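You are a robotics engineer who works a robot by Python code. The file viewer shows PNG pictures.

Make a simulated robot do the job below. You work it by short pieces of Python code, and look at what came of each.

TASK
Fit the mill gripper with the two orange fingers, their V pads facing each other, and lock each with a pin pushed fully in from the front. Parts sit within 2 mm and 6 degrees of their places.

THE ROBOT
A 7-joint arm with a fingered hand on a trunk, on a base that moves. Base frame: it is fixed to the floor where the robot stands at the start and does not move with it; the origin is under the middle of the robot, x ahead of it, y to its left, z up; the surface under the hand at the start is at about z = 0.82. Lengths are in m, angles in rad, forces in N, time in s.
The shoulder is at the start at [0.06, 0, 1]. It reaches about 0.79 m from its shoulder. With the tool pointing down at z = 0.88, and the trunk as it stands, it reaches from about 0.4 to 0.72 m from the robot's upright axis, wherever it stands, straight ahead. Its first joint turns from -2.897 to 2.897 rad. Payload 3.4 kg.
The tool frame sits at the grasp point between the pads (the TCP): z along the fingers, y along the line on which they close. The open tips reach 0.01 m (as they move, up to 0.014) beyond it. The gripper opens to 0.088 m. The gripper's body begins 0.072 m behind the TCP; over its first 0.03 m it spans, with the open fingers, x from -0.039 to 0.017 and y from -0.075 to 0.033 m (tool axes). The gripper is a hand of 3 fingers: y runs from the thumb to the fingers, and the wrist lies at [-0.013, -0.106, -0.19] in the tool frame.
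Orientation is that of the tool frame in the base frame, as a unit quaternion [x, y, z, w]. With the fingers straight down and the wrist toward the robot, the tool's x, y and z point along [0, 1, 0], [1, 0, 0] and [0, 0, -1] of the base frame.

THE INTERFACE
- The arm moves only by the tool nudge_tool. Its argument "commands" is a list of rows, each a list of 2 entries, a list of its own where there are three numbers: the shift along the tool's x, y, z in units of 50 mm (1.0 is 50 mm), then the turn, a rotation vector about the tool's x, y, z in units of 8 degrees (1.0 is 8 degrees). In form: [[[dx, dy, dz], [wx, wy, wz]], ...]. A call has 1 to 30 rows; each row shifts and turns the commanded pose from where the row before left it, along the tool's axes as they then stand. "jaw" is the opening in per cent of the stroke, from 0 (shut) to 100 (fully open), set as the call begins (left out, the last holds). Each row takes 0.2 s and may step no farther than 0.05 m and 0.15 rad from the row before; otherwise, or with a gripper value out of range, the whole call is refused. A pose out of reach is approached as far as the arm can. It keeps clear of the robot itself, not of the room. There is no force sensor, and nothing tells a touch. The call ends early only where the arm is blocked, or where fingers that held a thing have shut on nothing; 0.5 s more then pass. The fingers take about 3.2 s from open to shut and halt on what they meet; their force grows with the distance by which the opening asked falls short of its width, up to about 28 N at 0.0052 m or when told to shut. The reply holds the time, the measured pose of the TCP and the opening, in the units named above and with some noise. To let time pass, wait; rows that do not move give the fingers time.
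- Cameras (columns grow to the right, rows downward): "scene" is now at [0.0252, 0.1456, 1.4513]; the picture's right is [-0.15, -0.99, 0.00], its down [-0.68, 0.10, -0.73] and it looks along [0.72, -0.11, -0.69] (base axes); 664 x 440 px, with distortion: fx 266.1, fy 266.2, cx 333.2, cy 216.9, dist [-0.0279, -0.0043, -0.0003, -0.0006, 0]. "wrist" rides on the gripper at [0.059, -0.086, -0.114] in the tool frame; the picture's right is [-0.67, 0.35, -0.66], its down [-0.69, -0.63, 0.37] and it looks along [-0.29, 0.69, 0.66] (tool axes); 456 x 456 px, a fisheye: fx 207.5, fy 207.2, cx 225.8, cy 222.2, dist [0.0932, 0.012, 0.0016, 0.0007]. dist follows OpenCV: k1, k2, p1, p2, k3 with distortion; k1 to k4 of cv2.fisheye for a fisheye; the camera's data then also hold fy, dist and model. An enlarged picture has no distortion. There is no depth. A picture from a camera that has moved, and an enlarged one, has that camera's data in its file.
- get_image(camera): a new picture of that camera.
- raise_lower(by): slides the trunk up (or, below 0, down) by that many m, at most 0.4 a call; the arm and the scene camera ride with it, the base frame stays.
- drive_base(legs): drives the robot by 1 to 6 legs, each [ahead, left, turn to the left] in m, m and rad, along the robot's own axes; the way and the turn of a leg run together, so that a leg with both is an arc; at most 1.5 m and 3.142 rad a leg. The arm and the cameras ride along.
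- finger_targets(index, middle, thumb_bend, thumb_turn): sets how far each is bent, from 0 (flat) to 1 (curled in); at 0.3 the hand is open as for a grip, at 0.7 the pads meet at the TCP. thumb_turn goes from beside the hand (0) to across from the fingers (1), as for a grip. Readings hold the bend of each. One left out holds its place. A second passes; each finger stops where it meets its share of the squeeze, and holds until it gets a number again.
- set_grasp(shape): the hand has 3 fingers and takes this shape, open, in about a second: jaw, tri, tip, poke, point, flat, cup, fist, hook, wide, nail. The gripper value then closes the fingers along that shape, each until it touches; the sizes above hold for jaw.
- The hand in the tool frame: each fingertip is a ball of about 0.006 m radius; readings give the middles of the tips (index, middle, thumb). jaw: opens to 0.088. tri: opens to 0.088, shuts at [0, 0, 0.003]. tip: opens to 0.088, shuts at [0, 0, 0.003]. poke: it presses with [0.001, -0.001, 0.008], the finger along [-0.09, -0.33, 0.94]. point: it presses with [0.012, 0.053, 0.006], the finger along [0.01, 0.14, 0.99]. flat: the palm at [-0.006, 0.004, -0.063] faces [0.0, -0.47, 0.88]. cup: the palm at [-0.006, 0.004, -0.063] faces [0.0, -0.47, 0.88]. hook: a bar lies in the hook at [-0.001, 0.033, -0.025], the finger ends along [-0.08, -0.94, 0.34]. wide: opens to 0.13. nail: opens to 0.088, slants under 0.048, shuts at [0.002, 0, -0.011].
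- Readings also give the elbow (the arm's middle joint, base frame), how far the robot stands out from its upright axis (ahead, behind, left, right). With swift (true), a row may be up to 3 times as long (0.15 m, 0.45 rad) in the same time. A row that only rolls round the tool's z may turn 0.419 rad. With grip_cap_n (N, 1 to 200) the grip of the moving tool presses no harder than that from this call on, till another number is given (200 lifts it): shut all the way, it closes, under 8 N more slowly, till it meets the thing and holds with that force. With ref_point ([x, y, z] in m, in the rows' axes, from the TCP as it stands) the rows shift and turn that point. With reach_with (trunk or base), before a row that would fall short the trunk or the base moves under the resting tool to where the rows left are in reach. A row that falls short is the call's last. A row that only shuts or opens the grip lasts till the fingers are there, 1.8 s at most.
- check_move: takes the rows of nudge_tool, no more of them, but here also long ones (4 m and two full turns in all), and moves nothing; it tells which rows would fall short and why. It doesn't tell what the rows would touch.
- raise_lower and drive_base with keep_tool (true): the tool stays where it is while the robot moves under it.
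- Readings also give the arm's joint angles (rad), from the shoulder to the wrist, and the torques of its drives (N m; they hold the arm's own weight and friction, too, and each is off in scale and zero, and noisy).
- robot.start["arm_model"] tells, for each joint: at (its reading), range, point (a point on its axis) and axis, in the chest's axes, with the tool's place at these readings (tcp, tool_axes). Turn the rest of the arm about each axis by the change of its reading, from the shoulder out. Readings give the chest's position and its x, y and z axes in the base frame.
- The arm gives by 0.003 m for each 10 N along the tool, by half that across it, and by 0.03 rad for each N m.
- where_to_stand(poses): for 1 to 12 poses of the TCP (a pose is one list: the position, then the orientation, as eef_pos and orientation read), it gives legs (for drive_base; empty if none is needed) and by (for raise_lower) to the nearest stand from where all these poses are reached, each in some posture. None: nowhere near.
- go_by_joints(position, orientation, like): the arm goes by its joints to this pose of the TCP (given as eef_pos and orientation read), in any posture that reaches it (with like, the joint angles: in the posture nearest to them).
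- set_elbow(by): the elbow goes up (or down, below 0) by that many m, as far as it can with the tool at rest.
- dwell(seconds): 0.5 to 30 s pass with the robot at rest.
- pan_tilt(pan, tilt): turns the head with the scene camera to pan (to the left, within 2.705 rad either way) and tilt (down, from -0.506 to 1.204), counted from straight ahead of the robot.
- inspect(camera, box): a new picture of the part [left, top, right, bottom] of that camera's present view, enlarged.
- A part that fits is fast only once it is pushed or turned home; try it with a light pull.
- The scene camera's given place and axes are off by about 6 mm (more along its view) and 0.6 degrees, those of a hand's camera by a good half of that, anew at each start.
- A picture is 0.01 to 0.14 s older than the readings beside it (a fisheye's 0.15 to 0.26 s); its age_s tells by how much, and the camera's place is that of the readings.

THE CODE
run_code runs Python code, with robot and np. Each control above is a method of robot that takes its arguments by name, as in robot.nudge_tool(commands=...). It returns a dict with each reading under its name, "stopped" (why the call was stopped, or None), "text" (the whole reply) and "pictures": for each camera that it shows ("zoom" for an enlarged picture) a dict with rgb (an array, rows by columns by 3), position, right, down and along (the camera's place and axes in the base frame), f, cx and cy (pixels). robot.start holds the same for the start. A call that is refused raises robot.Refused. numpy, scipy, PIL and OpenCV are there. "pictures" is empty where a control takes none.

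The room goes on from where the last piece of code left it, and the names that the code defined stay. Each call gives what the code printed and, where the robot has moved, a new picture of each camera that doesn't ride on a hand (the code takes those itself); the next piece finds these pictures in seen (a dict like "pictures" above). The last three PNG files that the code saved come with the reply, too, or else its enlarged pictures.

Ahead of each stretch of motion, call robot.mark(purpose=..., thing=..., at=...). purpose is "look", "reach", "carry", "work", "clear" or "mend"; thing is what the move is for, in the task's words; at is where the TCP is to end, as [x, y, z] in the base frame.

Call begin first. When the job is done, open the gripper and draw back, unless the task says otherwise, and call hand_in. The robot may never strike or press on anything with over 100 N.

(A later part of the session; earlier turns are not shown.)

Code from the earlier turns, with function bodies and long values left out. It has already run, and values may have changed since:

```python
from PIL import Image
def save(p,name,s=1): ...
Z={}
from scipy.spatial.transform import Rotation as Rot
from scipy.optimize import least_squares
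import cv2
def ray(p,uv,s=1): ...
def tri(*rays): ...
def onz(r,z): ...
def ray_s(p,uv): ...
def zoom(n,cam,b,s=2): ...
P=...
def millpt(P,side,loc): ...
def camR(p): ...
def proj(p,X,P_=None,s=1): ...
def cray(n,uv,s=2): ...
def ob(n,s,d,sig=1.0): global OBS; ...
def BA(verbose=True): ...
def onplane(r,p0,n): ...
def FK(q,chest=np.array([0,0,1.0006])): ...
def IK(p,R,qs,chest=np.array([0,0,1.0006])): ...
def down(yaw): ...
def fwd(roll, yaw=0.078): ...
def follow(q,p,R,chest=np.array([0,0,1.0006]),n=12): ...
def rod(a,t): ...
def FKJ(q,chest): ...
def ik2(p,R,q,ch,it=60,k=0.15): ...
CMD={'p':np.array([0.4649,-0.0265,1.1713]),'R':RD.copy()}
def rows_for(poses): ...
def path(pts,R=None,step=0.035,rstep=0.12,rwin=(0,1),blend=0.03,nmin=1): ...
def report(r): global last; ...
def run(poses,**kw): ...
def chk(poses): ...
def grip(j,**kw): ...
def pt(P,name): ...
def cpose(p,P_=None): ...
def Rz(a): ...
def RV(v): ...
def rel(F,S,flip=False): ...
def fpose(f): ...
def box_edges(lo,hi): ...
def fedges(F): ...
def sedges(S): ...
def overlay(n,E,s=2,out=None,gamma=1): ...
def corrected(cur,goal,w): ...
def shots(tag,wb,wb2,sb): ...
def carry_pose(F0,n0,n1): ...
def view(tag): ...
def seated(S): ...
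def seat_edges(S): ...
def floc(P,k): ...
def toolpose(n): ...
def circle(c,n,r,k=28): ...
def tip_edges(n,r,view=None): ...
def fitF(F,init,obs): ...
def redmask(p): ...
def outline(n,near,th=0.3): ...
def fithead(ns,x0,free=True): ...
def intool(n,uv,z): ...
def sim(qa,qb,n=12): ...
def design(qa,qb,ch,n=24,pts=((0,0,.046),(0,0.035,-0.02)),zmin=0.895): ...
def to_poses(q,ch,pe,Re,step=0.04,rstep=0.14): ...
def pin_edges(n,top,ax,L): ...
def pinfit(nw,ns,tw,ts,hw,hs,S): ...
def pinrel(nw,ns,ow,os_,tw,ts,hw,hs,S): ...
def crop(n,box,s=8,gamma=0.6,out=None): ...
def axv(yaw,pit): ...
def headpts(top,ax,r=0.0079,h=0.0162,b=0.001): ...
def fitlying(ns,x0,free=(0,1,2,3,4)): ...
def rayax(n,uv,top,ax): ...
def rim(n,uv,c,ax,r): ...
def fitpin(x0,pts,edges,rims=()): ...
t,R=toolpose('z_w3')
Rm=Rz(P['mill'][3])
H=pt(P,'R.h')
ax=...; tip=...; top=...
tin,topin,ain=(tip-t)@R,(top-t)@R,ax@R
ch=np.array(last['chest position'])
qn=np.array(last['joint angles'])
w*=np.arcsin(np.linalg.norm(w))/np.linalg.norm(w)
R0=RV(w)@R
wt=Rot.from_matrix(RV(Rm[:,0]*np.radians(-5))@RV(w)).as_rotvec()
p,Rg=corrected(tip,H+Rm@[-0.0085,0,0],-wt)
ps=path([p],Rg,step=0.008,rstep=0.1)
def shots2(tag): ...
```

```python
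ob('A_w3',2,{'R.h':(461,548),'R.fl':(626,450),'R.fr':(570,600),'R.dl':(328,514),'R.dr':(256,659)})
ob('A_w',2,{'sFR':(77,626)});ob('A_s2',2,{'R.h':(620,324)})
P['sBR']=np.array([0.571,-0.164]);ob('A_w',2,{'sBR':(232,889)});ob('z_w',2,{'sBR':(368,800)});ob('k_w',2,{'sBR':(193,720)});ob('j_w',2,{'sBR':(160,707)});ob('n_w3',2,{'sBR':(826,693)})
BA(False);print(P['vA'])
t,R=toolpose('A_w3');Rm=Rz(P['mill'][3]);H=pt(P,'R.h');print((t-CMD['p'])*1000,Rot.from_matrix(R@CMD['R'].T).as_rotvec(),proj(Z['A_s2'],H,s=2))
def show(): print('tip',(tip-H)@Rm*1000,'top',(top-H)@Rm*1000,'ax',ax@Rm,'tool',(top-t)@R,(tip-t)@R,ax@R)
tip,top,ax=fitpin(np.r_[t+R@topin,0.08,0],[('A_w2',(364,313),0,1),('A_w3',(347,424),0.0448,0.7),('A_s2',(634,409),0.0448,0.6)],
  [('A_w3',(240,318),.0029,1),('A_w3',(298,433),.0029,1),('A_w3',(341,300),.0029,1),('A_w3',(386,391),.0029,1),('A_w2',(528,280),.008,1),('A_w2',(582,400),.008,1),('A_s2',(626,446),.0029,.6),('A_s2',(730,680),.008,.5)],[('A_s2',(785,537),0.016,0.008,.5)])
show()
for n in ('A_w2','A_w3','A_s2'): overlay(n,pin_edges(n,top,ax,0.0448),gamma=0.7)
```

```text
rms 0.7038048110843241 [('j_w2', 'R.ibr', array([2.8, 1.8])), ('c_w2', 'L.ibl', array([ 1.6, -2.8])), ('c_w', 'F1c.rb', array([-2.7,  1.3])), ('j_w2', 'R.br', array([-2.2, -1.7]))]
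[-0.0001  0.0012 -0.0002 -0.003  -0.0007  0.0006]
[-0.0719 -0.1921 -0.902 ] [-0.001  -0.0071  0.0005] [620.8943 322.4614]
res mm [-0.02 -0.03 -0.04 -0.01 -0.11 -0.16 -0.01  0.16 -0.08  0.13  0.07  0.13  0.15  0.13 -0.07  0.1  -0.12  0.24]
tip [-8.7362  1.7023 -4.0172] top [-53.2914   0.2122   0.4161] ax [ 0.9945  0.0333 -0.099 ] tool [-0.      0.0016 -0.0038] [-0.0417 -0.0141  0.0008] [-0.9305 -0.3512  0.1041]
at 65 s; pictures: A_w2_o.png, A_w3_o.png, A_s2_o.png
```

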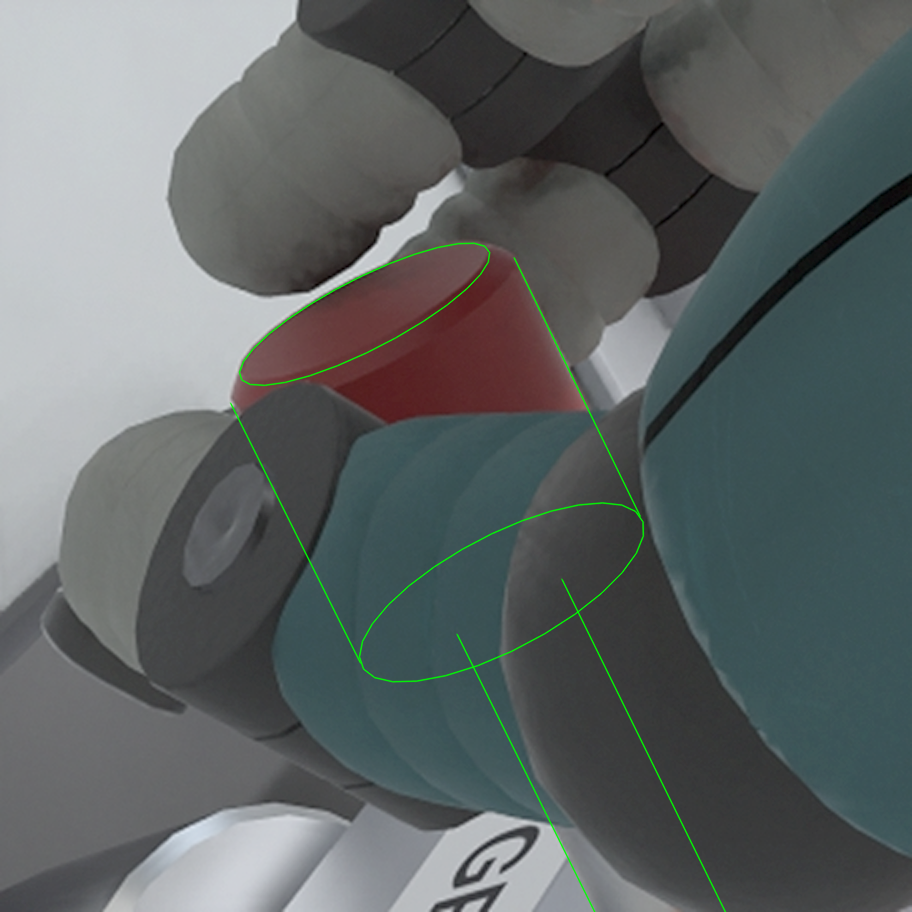

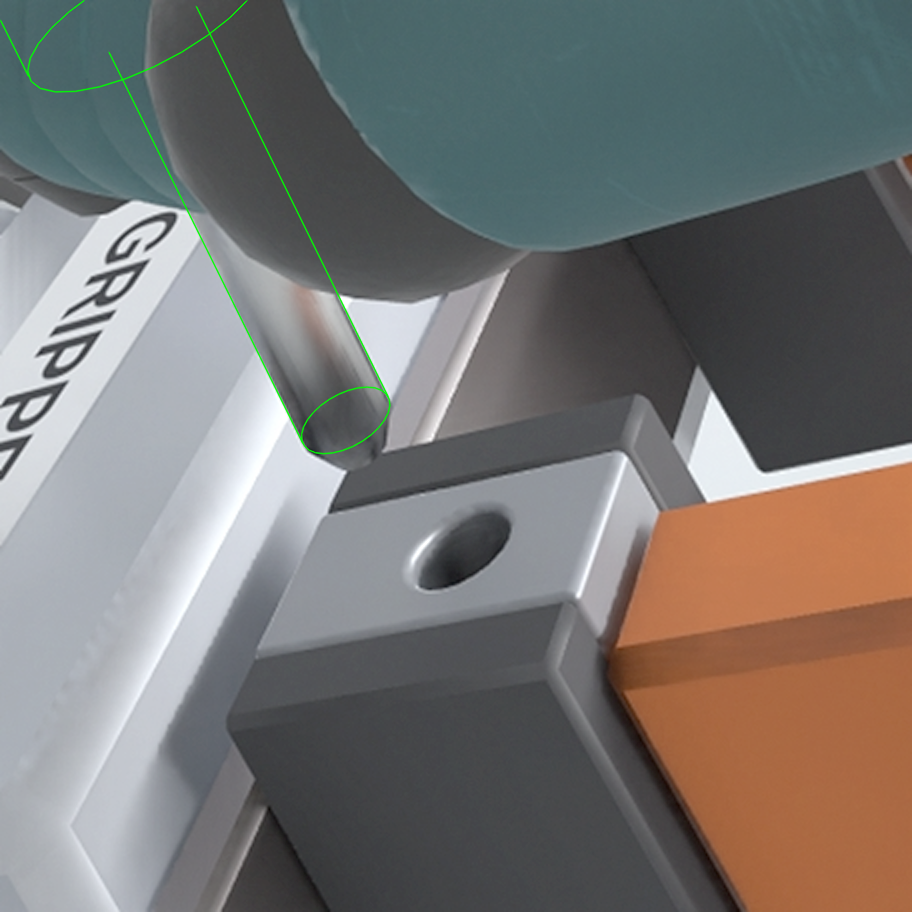

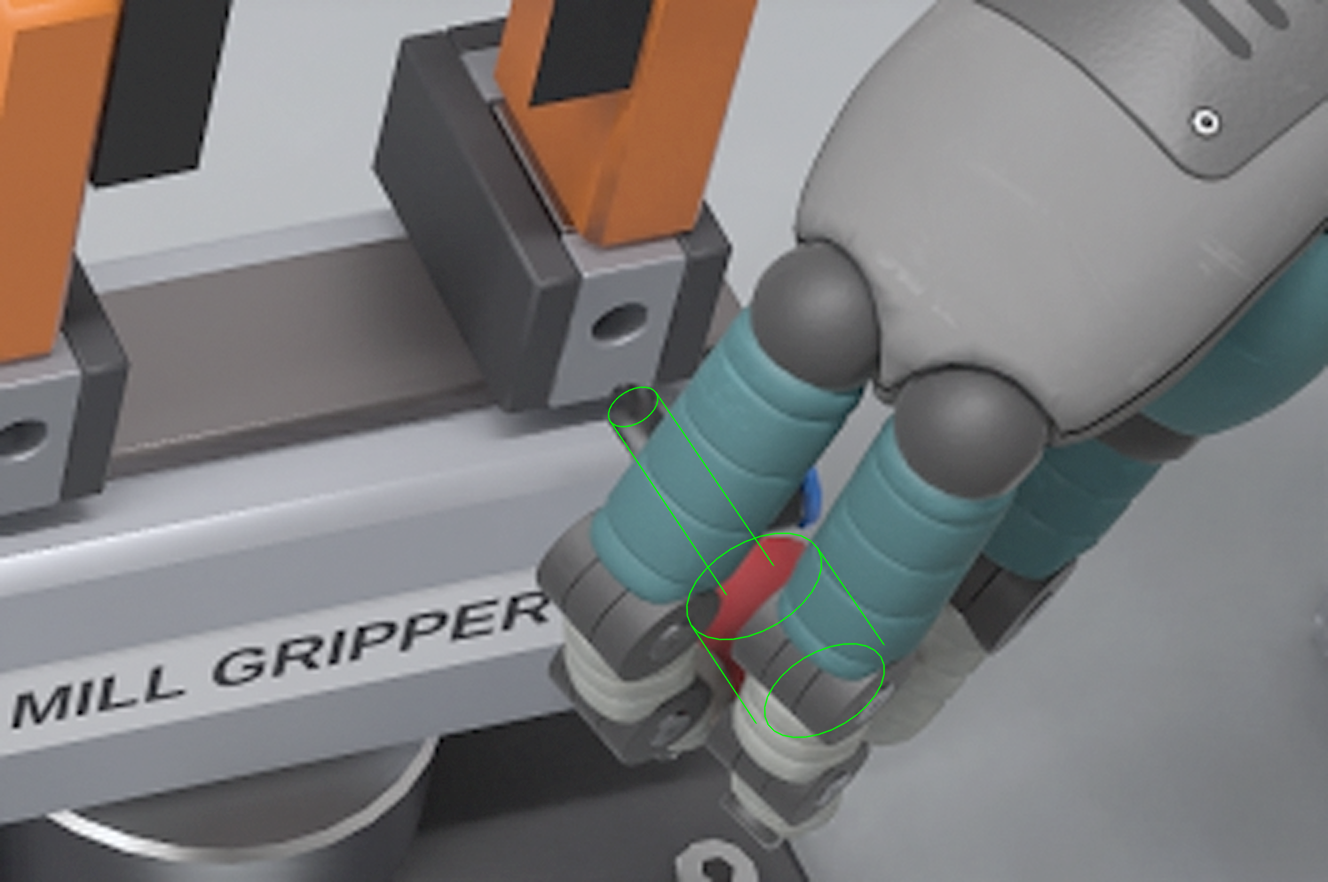

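```python
w=np.cross(Rm[:,0],ax)
p,Rg=corrected(tip,H+Rm@[-0.0038,0,0.0002],w)
run(path([p],Rg,nmin=4))
shots2('B')
```

```text
stopped None t 66.2 pos [0.4732, -0.1514, 0.9149] err [-0.0003 -0.0002  0.0001] rot err [ 0.0003 -0.004   0.001 ]
 width 0.0063 tips [[0.005, 0.009, 0.0023], [-0.0106, 0.0095, 0.0038], [-0.0006, -0.0122, 0.0026]] bend [0.67, 0.66, 0.67, 1.0]
 q [1.101, 1.51, 1.433, 1.025, -0.693, 1.758, -2.107] tau [0.22, -13.71, 5.36, -0.46, 0.46, 0.14, -0.02] chest [-0.0009, -0.0008, 1.0985] elbow [0.2077, -0.2174, 1.1112]
at 66 s; pictures: scene, B_ww.png, B_w3.png, B_s2.png
```

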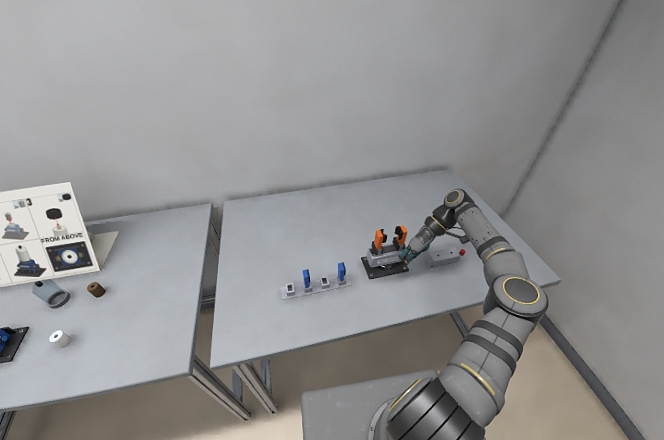

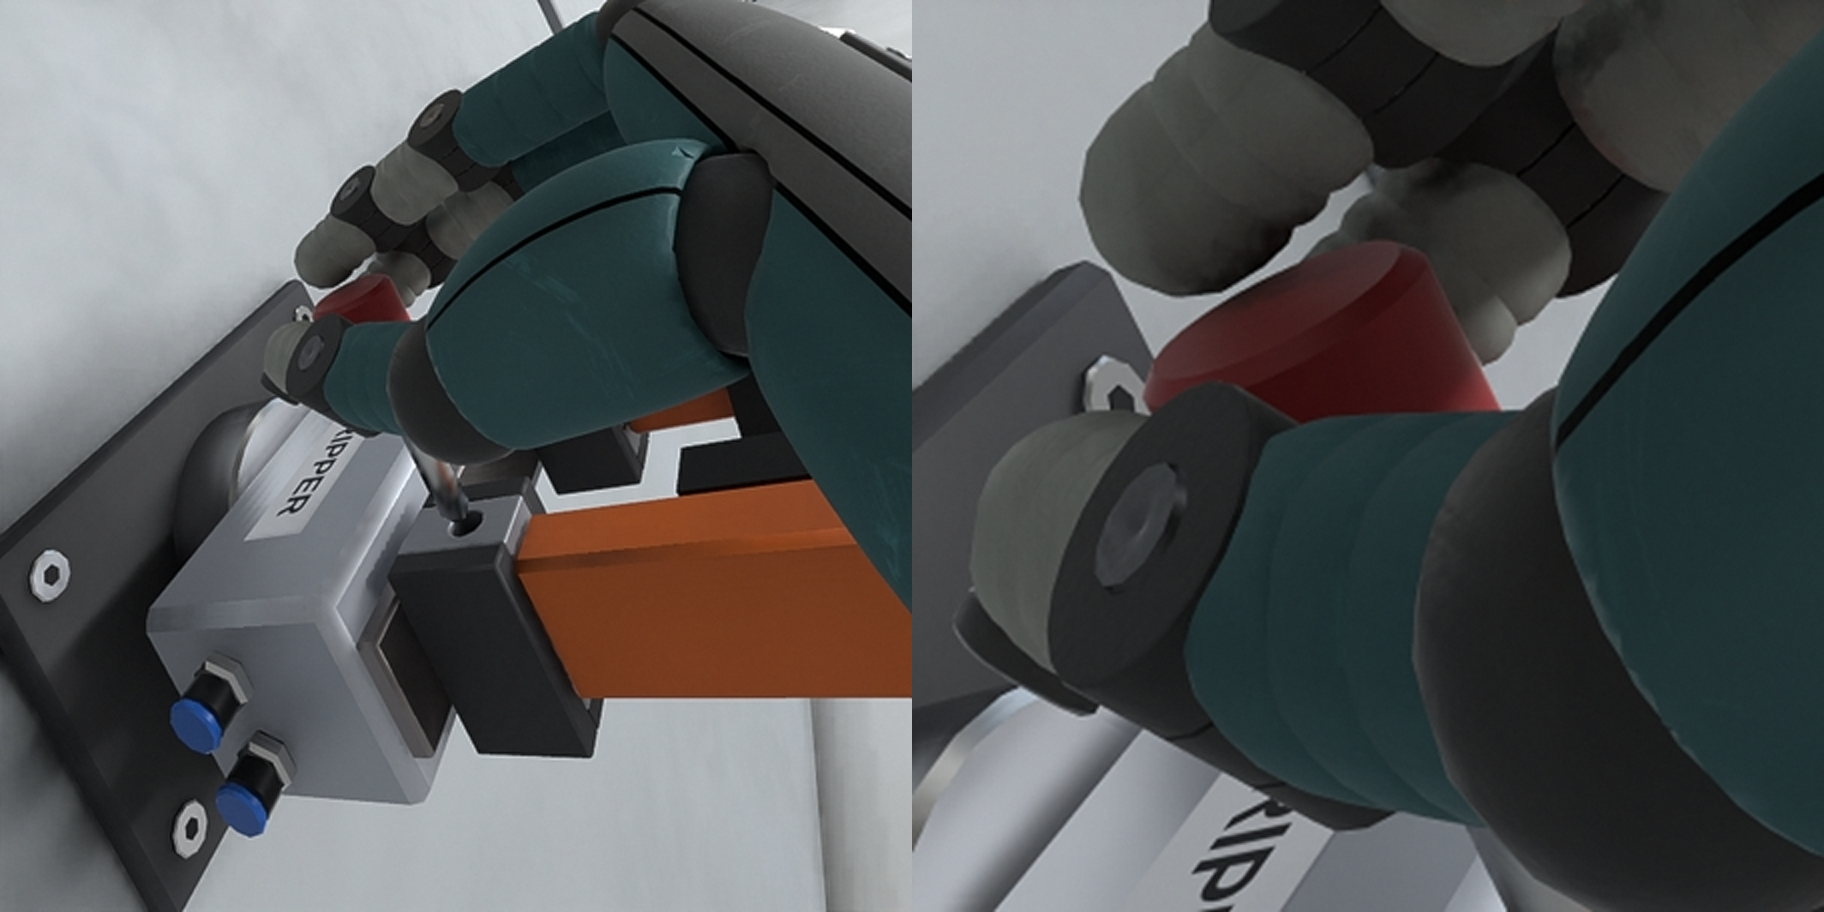

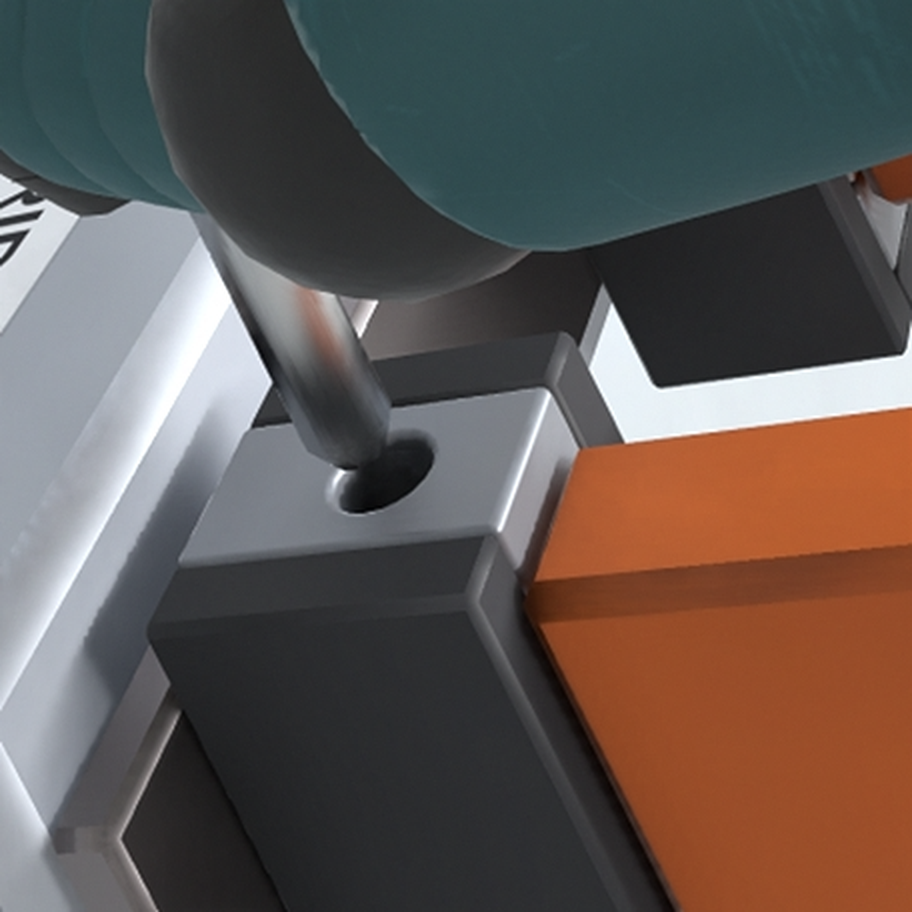

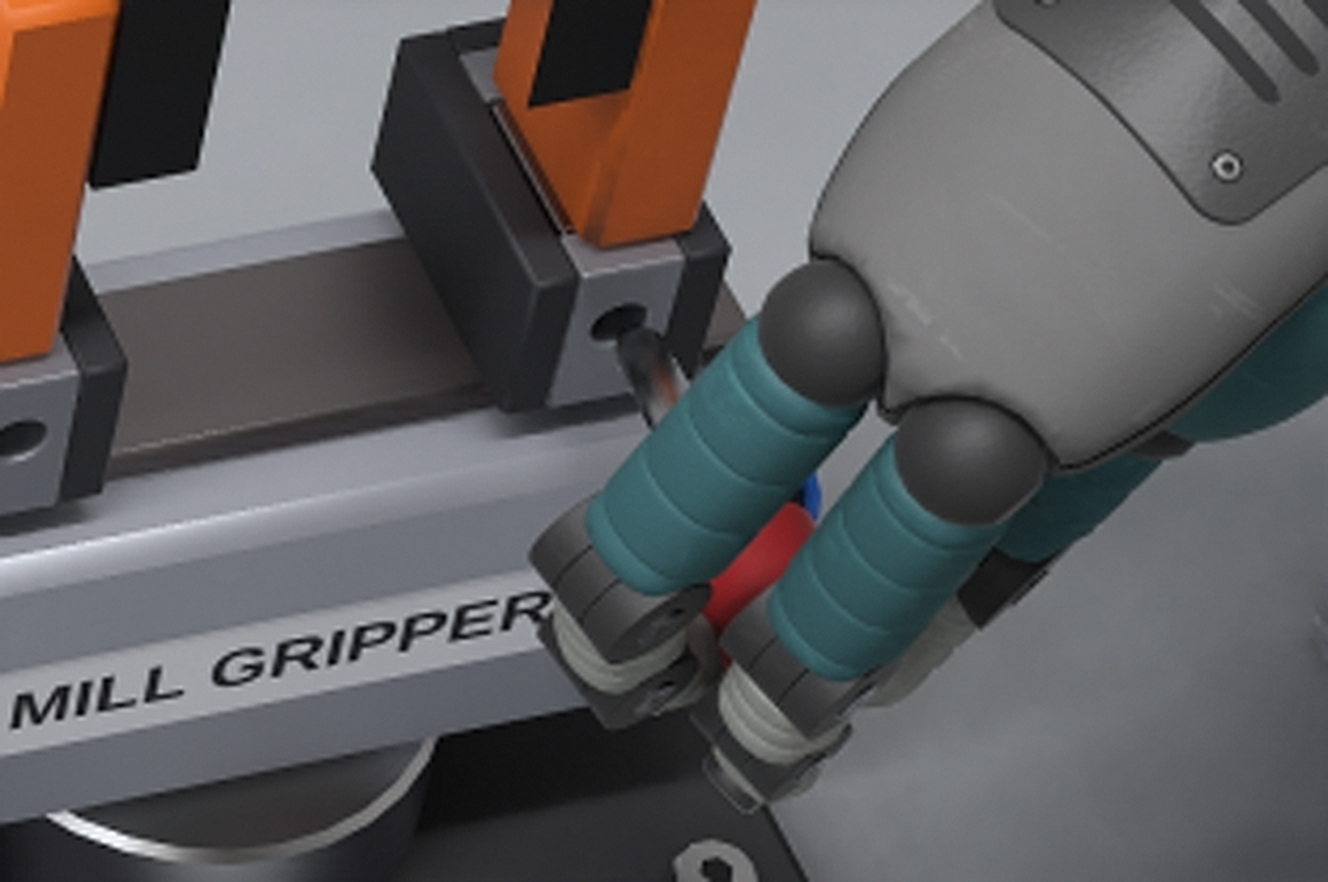

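```python
def tiprel(nw,ns,ow,os_,tw,ts,S):
    H=pt(P,S+'.h');dw=proj(Z[nw],H,s=2)-ow;ds=proj(Z[ns],H,s=2)-os_
    x,e=tri(cray(nw,tw+dw),cray(ns,ts+ds));print('shift',dw,ds,e,'tip-hole mm',(x-H)@Rm*1000);return (x-H)@Rm
tiprel('B_w3','B_s2',(381,472),(618,324),(346,421),(640,352),'R')
tin=(tip-t)@R
ob('B_w3',2,{'R.h':(381,472),'R.fl':(549,387),'R.fr':(495,532),'R.dl':(252,427),'R.dr':(178,568)})
ob('B_w',2,{'sFR':(51,575),'sBR':(191,828)});BA(False)
t,R=toolpose('B_w3');print((t+R@tin-pt(P,'R.h'))@Rm*1000,(t-CMD['p'])*1000)
crop('B_s2',[540,260,760,460])
```

```text
shift [-13.8782  -2.1248] [ 1.642  -0.5485] [0.0, 0.0] tip-hole mm [-4.3226 -0.7665 -0.1114]
rms 0.7124907974512538 [('j_w2', 'R.ibr', array([2.8, 1.8])), ('c_w2', 'L.ibl', array([ 1.5, -2.8])), ('c_w', 'F1c.rb', array([-2.7,  1.3])), ('j_w2', 'R.br', array([-2.2, -1.7]))]
[-4.3674 -0.4945 -0.3406] [-0.5096 -0.6423 -1.3021]
at 66 s; pictures: B_s2_c.png
```

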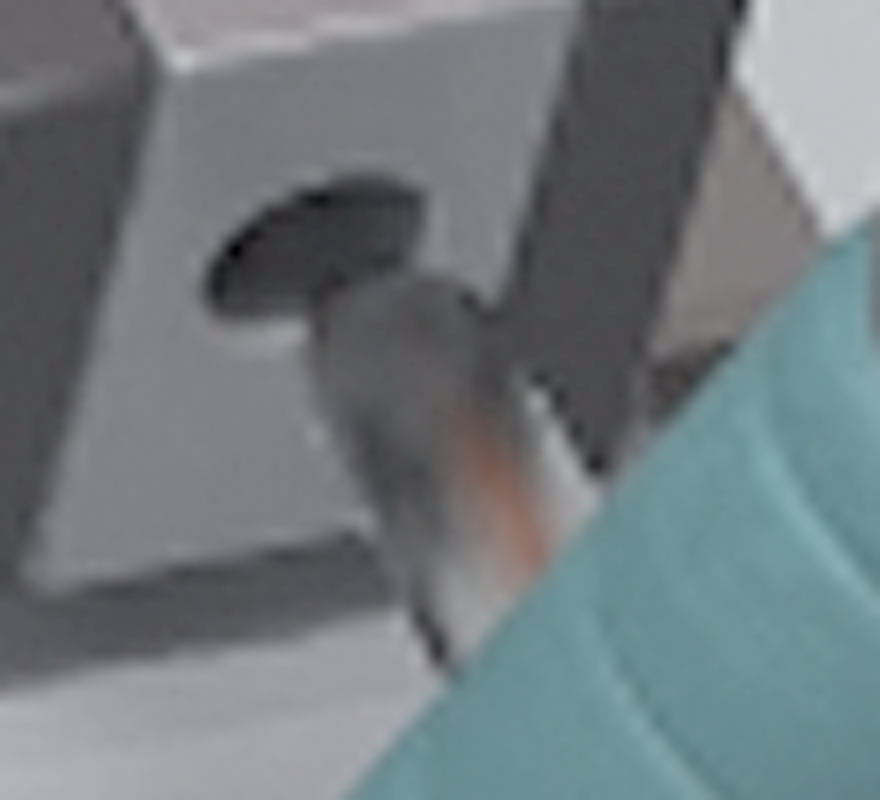

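```python
robot.mark(purpose='work',thing='push first pin into the right socket',at=(CMD['p']+Rm@[0.024,0,0]).tolist())
p=CMD['p']+Rm@[0,0.0004,0.0002];R=CMD['R']
run([(p+Rm@[x,0,0],R) for x in (0.001,0.0025,0.0045)])
shots2('C')
```

```text
stopped None t 67.2 pos [0.4786, -0.1511, 0.9147] err [ 0.0006 -0.0007 -0.0003] rot err [ 0.0003 -0.004   0.001 ]
 width 0.0063 tips [[0.005, 0.009, 0.0023], [-0.0106, 0.0095, 0.0038], [-0.0006, -0.0122, 0.0026]] bend [0.67, 0.66, 0.67, 1.0]
 q [1.079, 1.511, 1.431, 0.993, -0.691, 1.765, -2.112] tau [-0.27, -13.25, 5.01, -0.92, 0.43, 0.2, 0.01] chest [-0.0007, -0.0007, 1.0985] elbow [0.2147, -0.2141, 1.1111]
at 67 s; pictures: scene, C_ww.png, C_w3.png, C_s2.png
```

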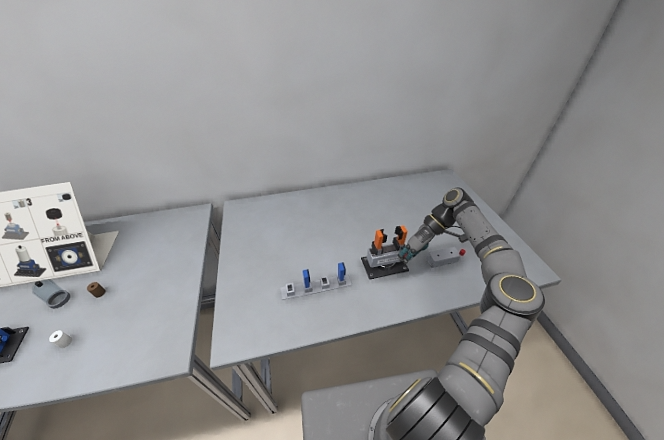

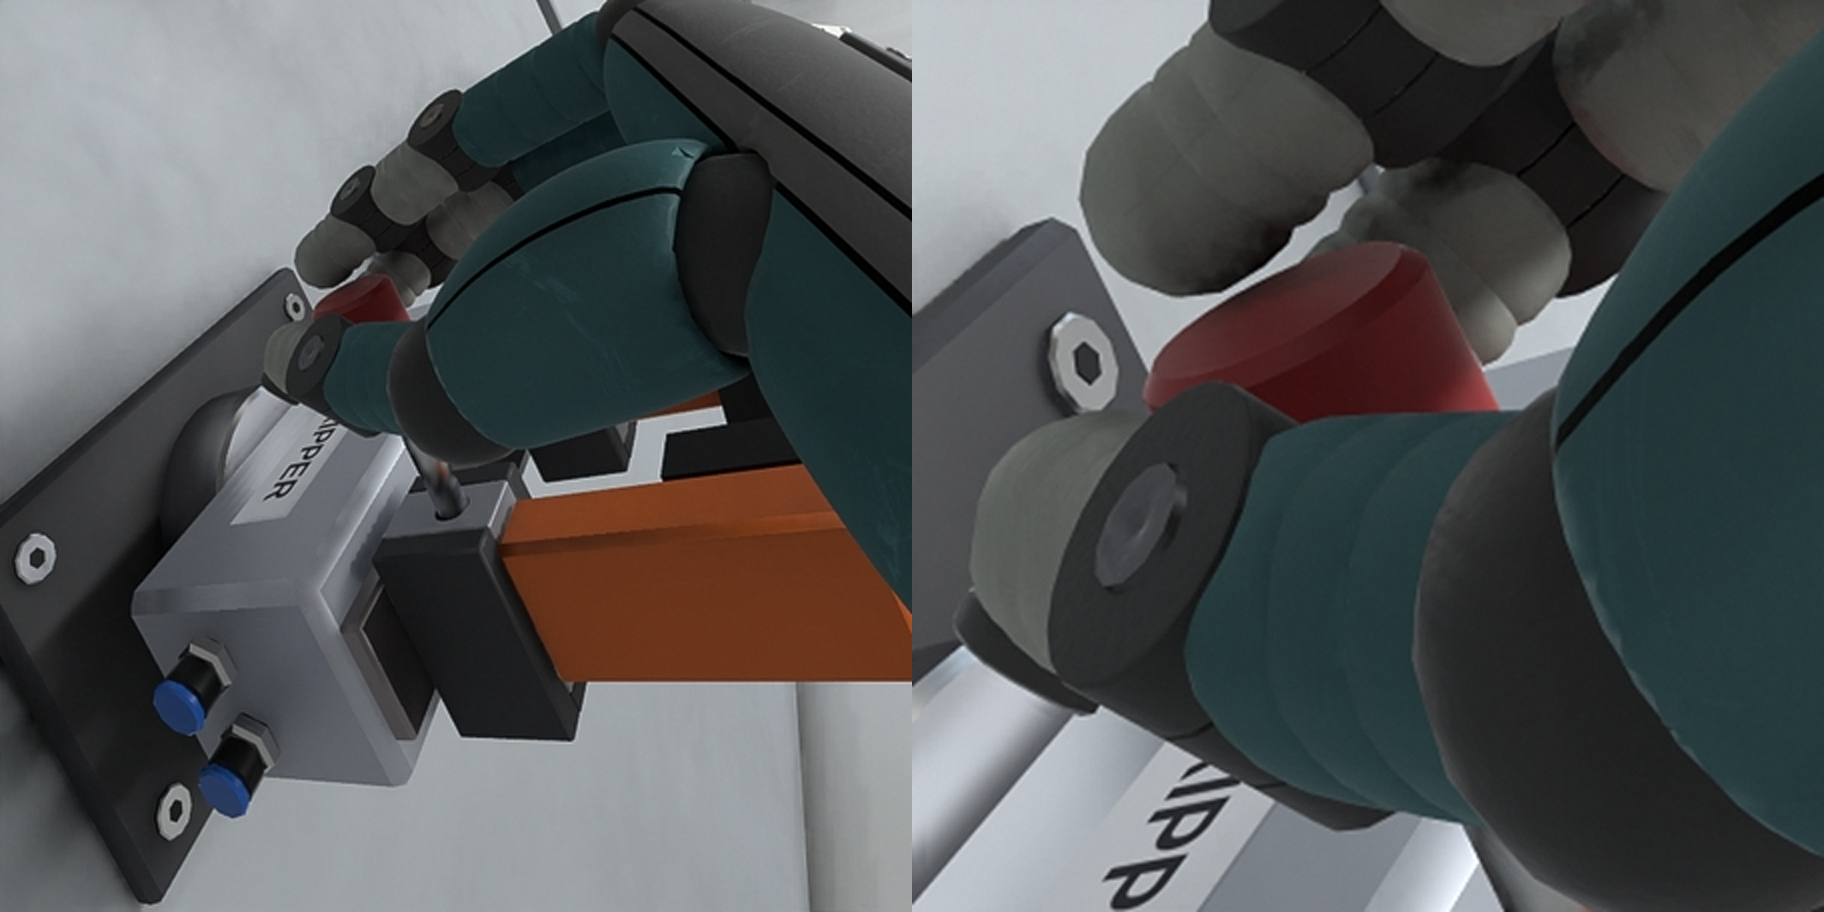

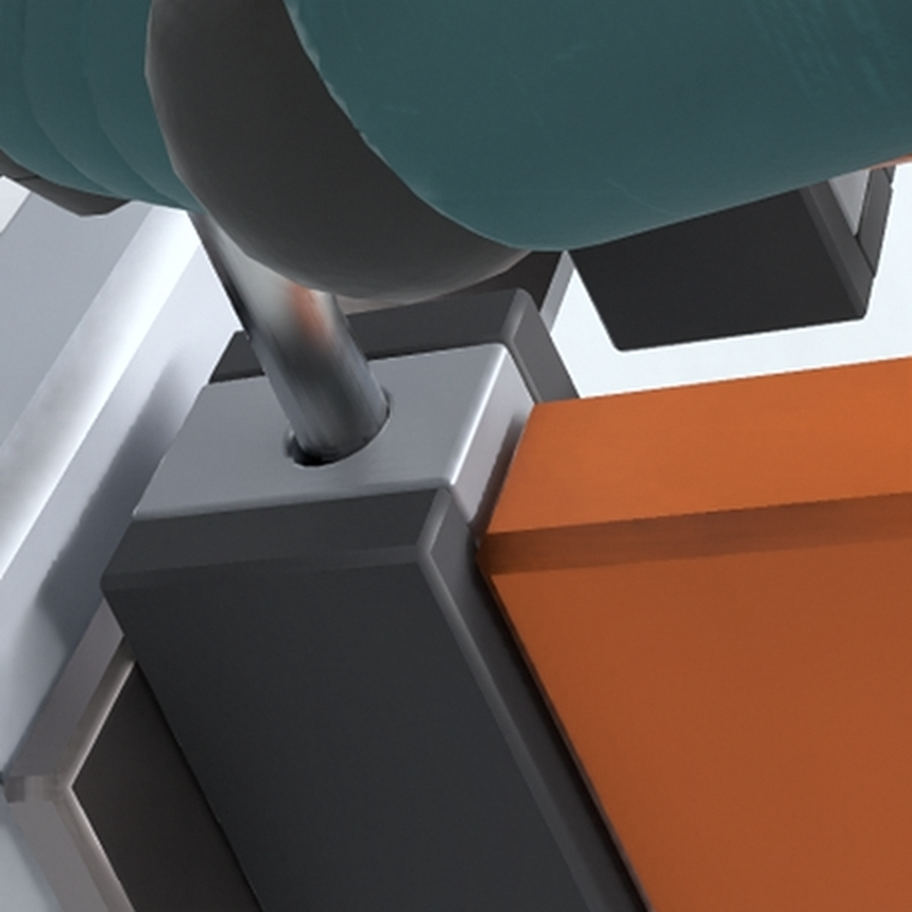

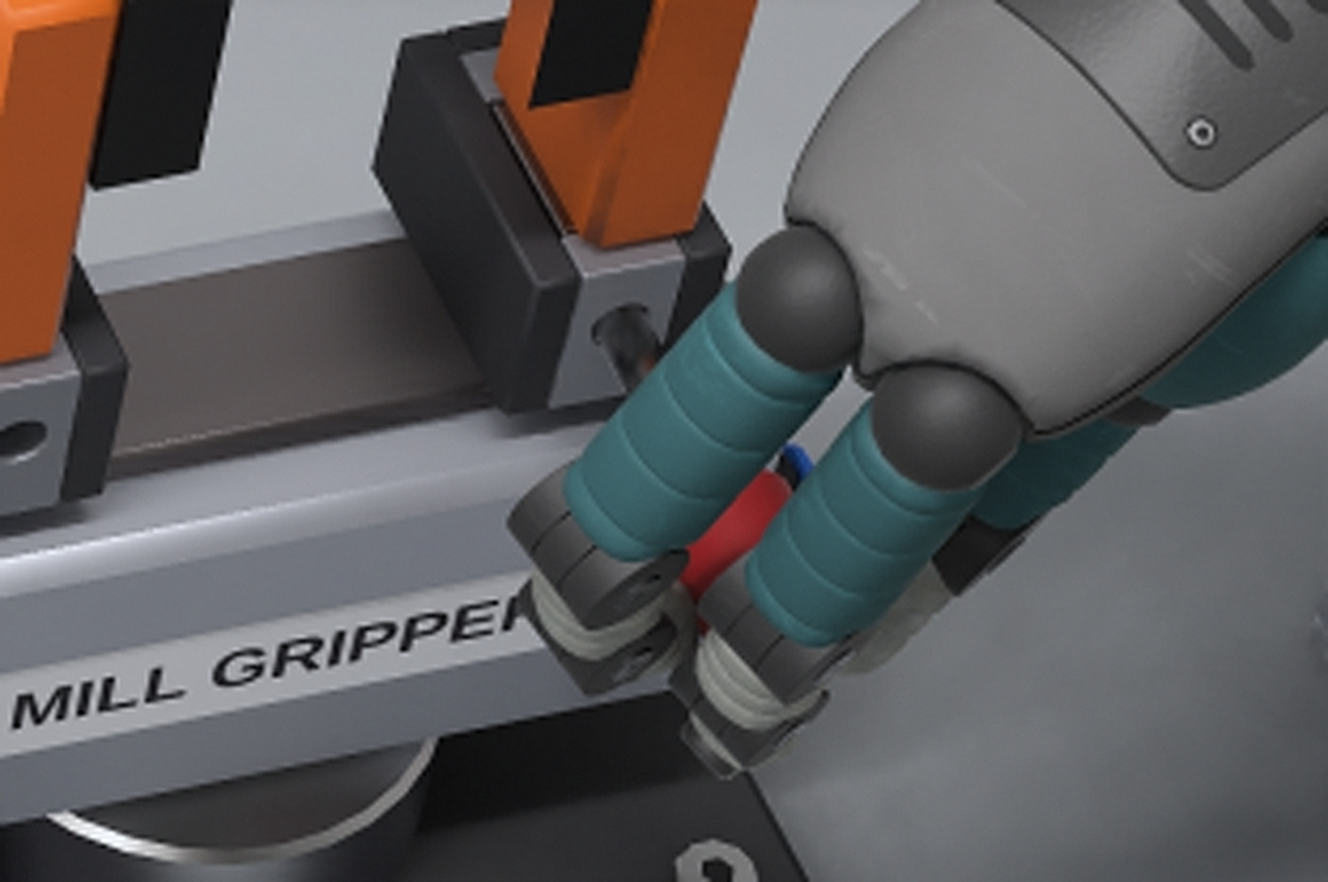

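```python
p=CMD['p']+Rm@[0,0,-0.0001];R=CMD['R']
run([(p+Rm@[x,0,0],R) for x in (0.002,0.004,0.006)])
shots2('D')
```

```text
stopped None t 68.1 pos [0.4839, -0.1504, 0.9152] err [-0.     -0.0005  0.0003] rot err [ 0.0003 -0.004   0.001 ]
 width 0.0063 tips [[0.005, 0.009, 0.0023], [-0.0106, 0.0095, 0.0038], [-0.0006, -0.0122, 0.0026]] bend [0.67, 0.66, 0.67, 1.0]
 q [1.045, 1.517, 1.428, 0.942, -0.691, 1.777, -2.124] tau [-0.36, -13.25, 4.76, -0.87, 0.39, 0.27, -0.01] chest [-0.0007, -0.0007, 1.0985] elbow [0.2196, -0.2075, 1.1073]
at 68 s; pictures: scene, D_ww.png, D_w3.png, D_s2.png
```

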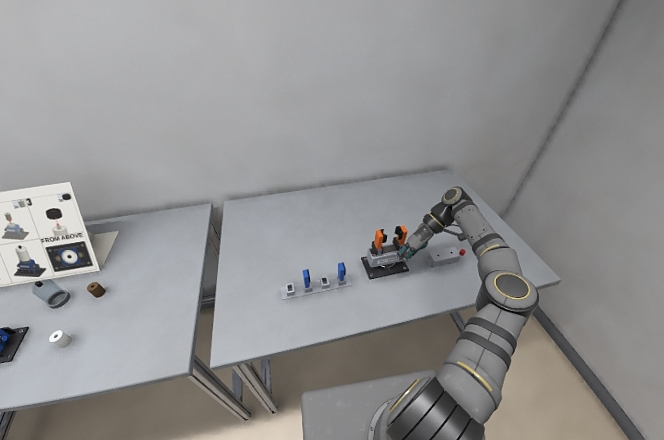

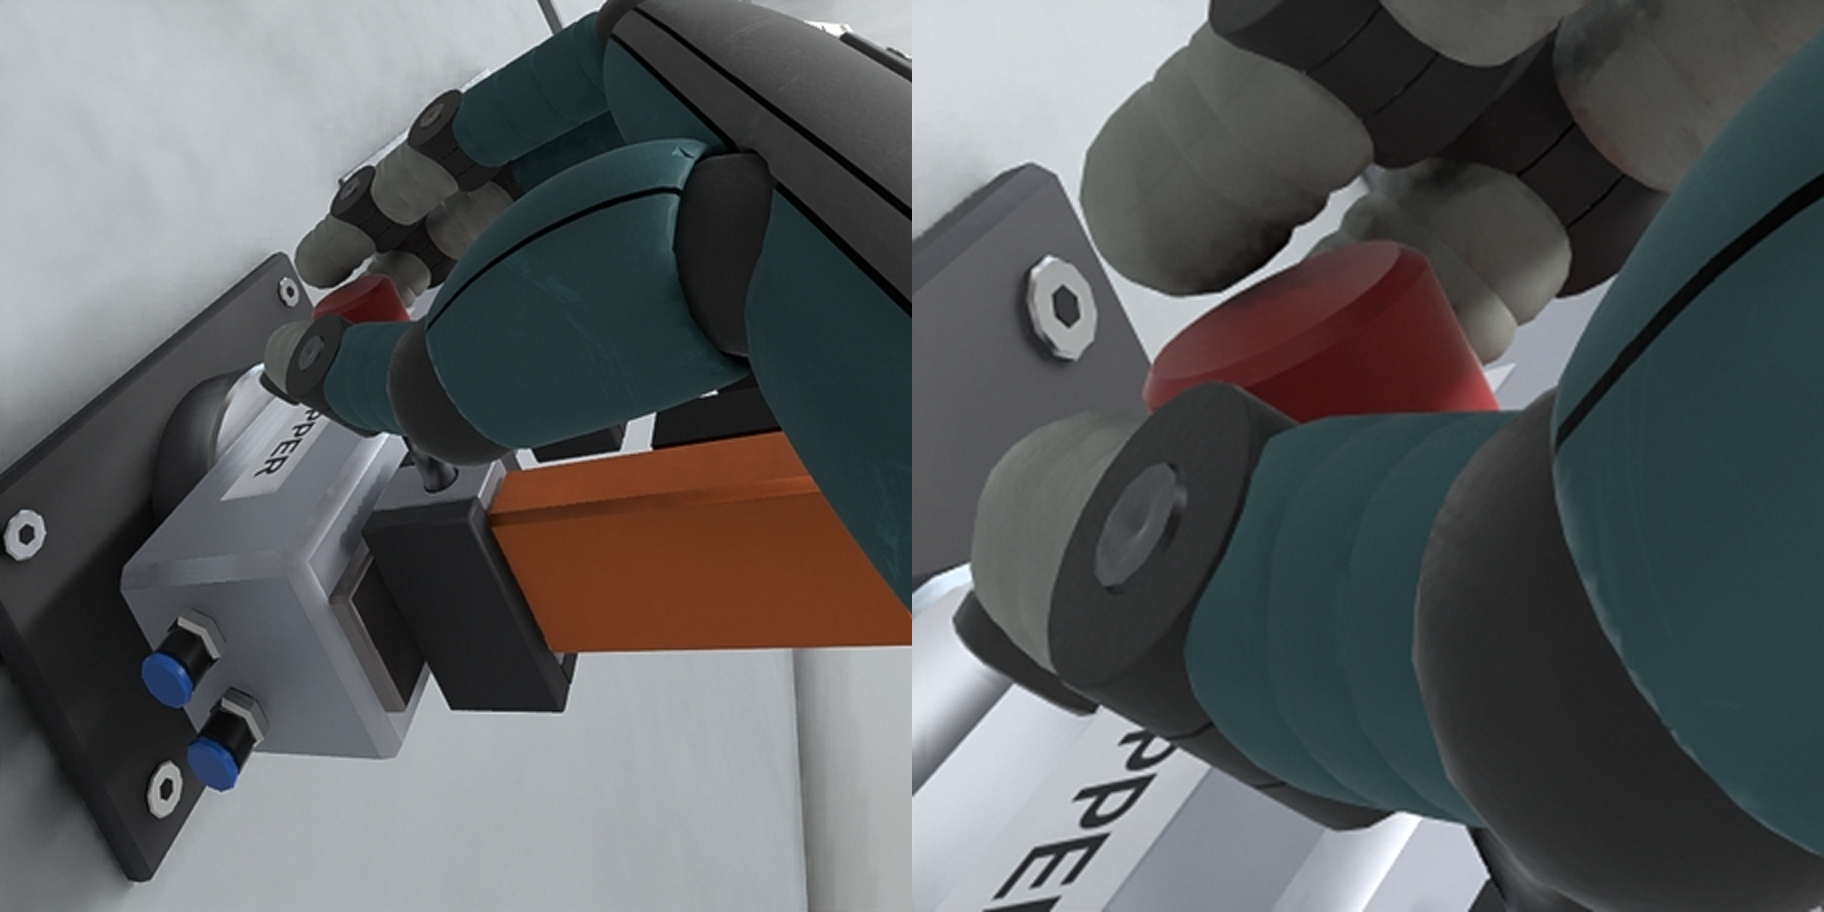

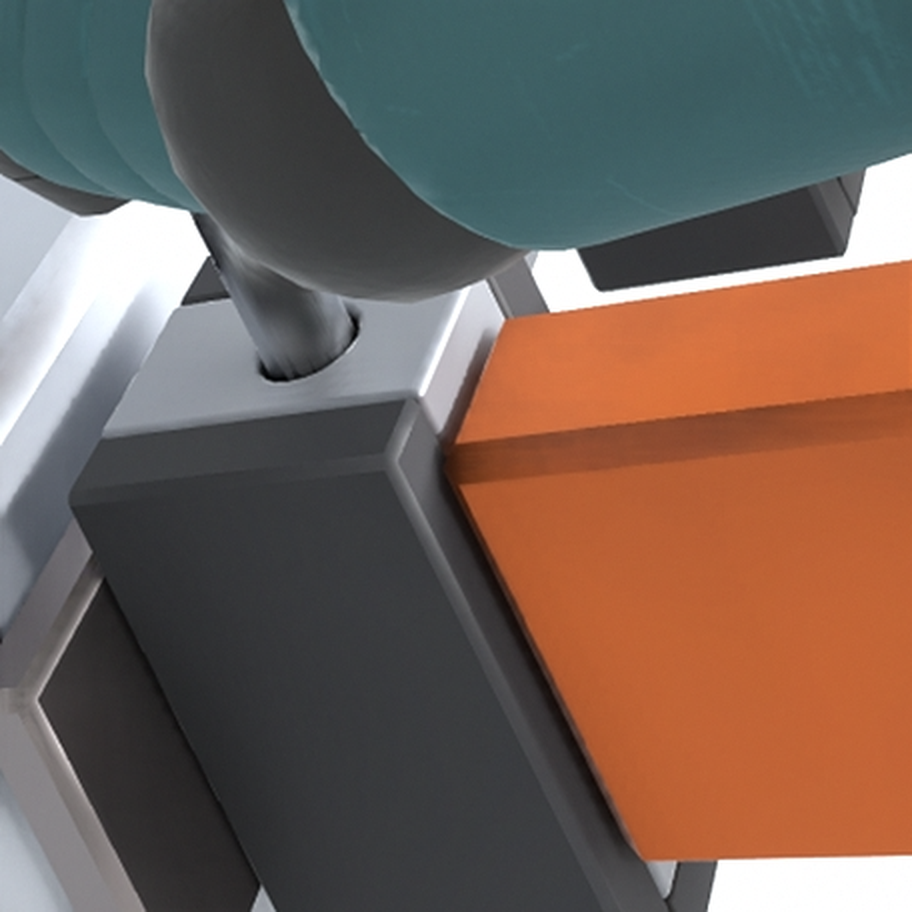

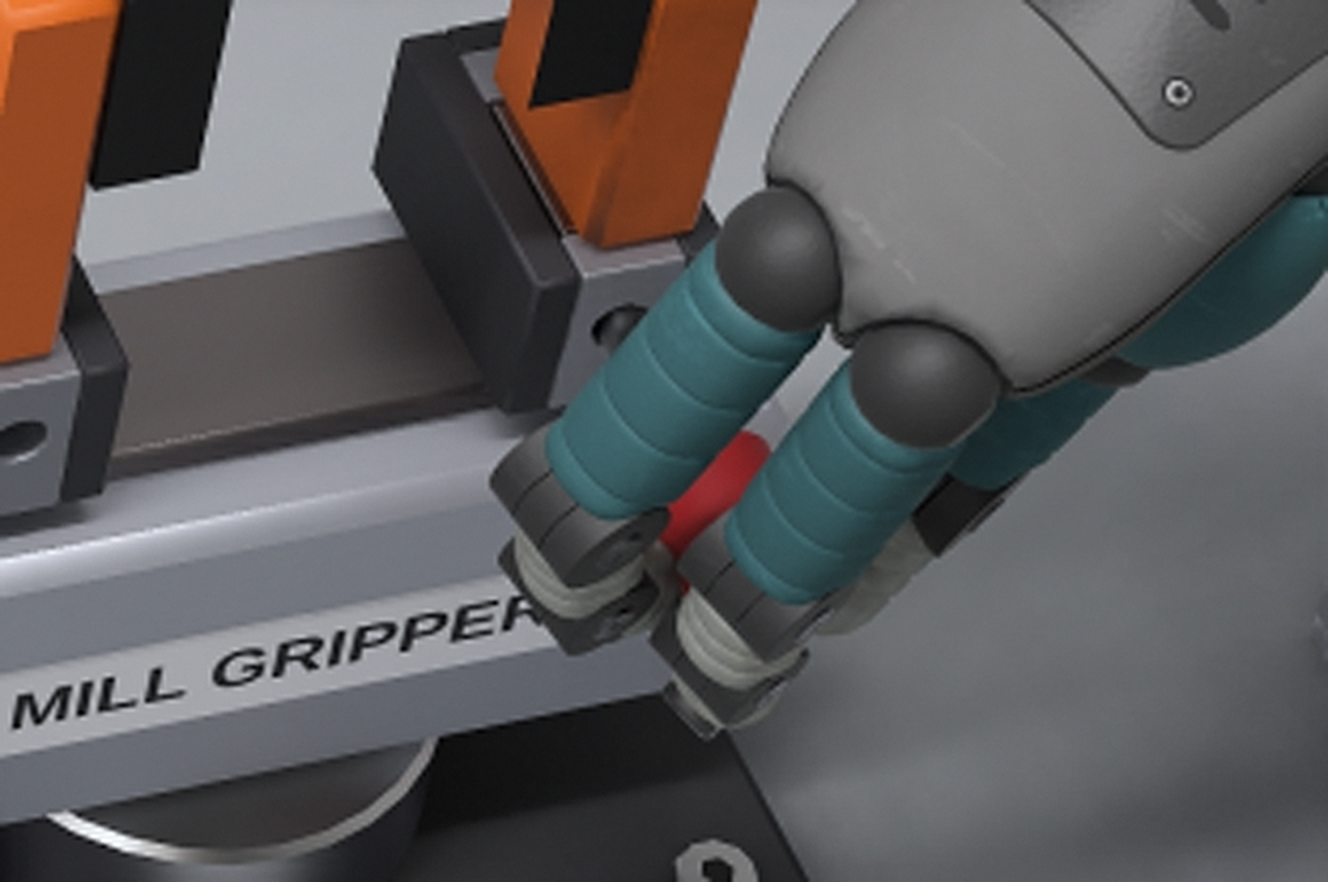

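```python
p=CMD['p']+Rm@[0,0.0002,0];R=CMD['R']
run([(p+Rm@[x,0,0],R) for x in (0.0025,0.0055,0.008)])
shots2('E');chk([(CMD['p']+Rm@[0.018,0,0],R)])
```

```text
stopped None t 69.0 pos [0.4908, -0.1496, 0.9151] err [-0.0011 -0.0005  0.0002] rot err [ 0.0003 -0.004   0.001 ]
 width 0.0063 tips [[0.005, 0.009, 0.0023], [-0.0106, 0.0095, 0.0038], [-0.0006, -0.0122, 0.0026]] bend [0.67, 0.66, 0.67, 1.0]
 q [1.0, 1.52, 1.422, 0.874, -0.691, 1.796, -2.138] tau [-0.22, -13.71, 4.74, -1.01, 0.39, 0.23, 0.01] chest [-0.0007, -0.0007, 1.0985] elbow [0.2308, -0.1996, 1.1086]
1 every row is in reach
fingertips at the last pose, as now bent (base frame): [[0.502, -0.141, 0.913], [0.515, -0.134, 0.915], [0.515, -0.158, 0.911]]
at 69 s; pictures: scene, E_ww.png, E_w3.png, E_s2.png
```

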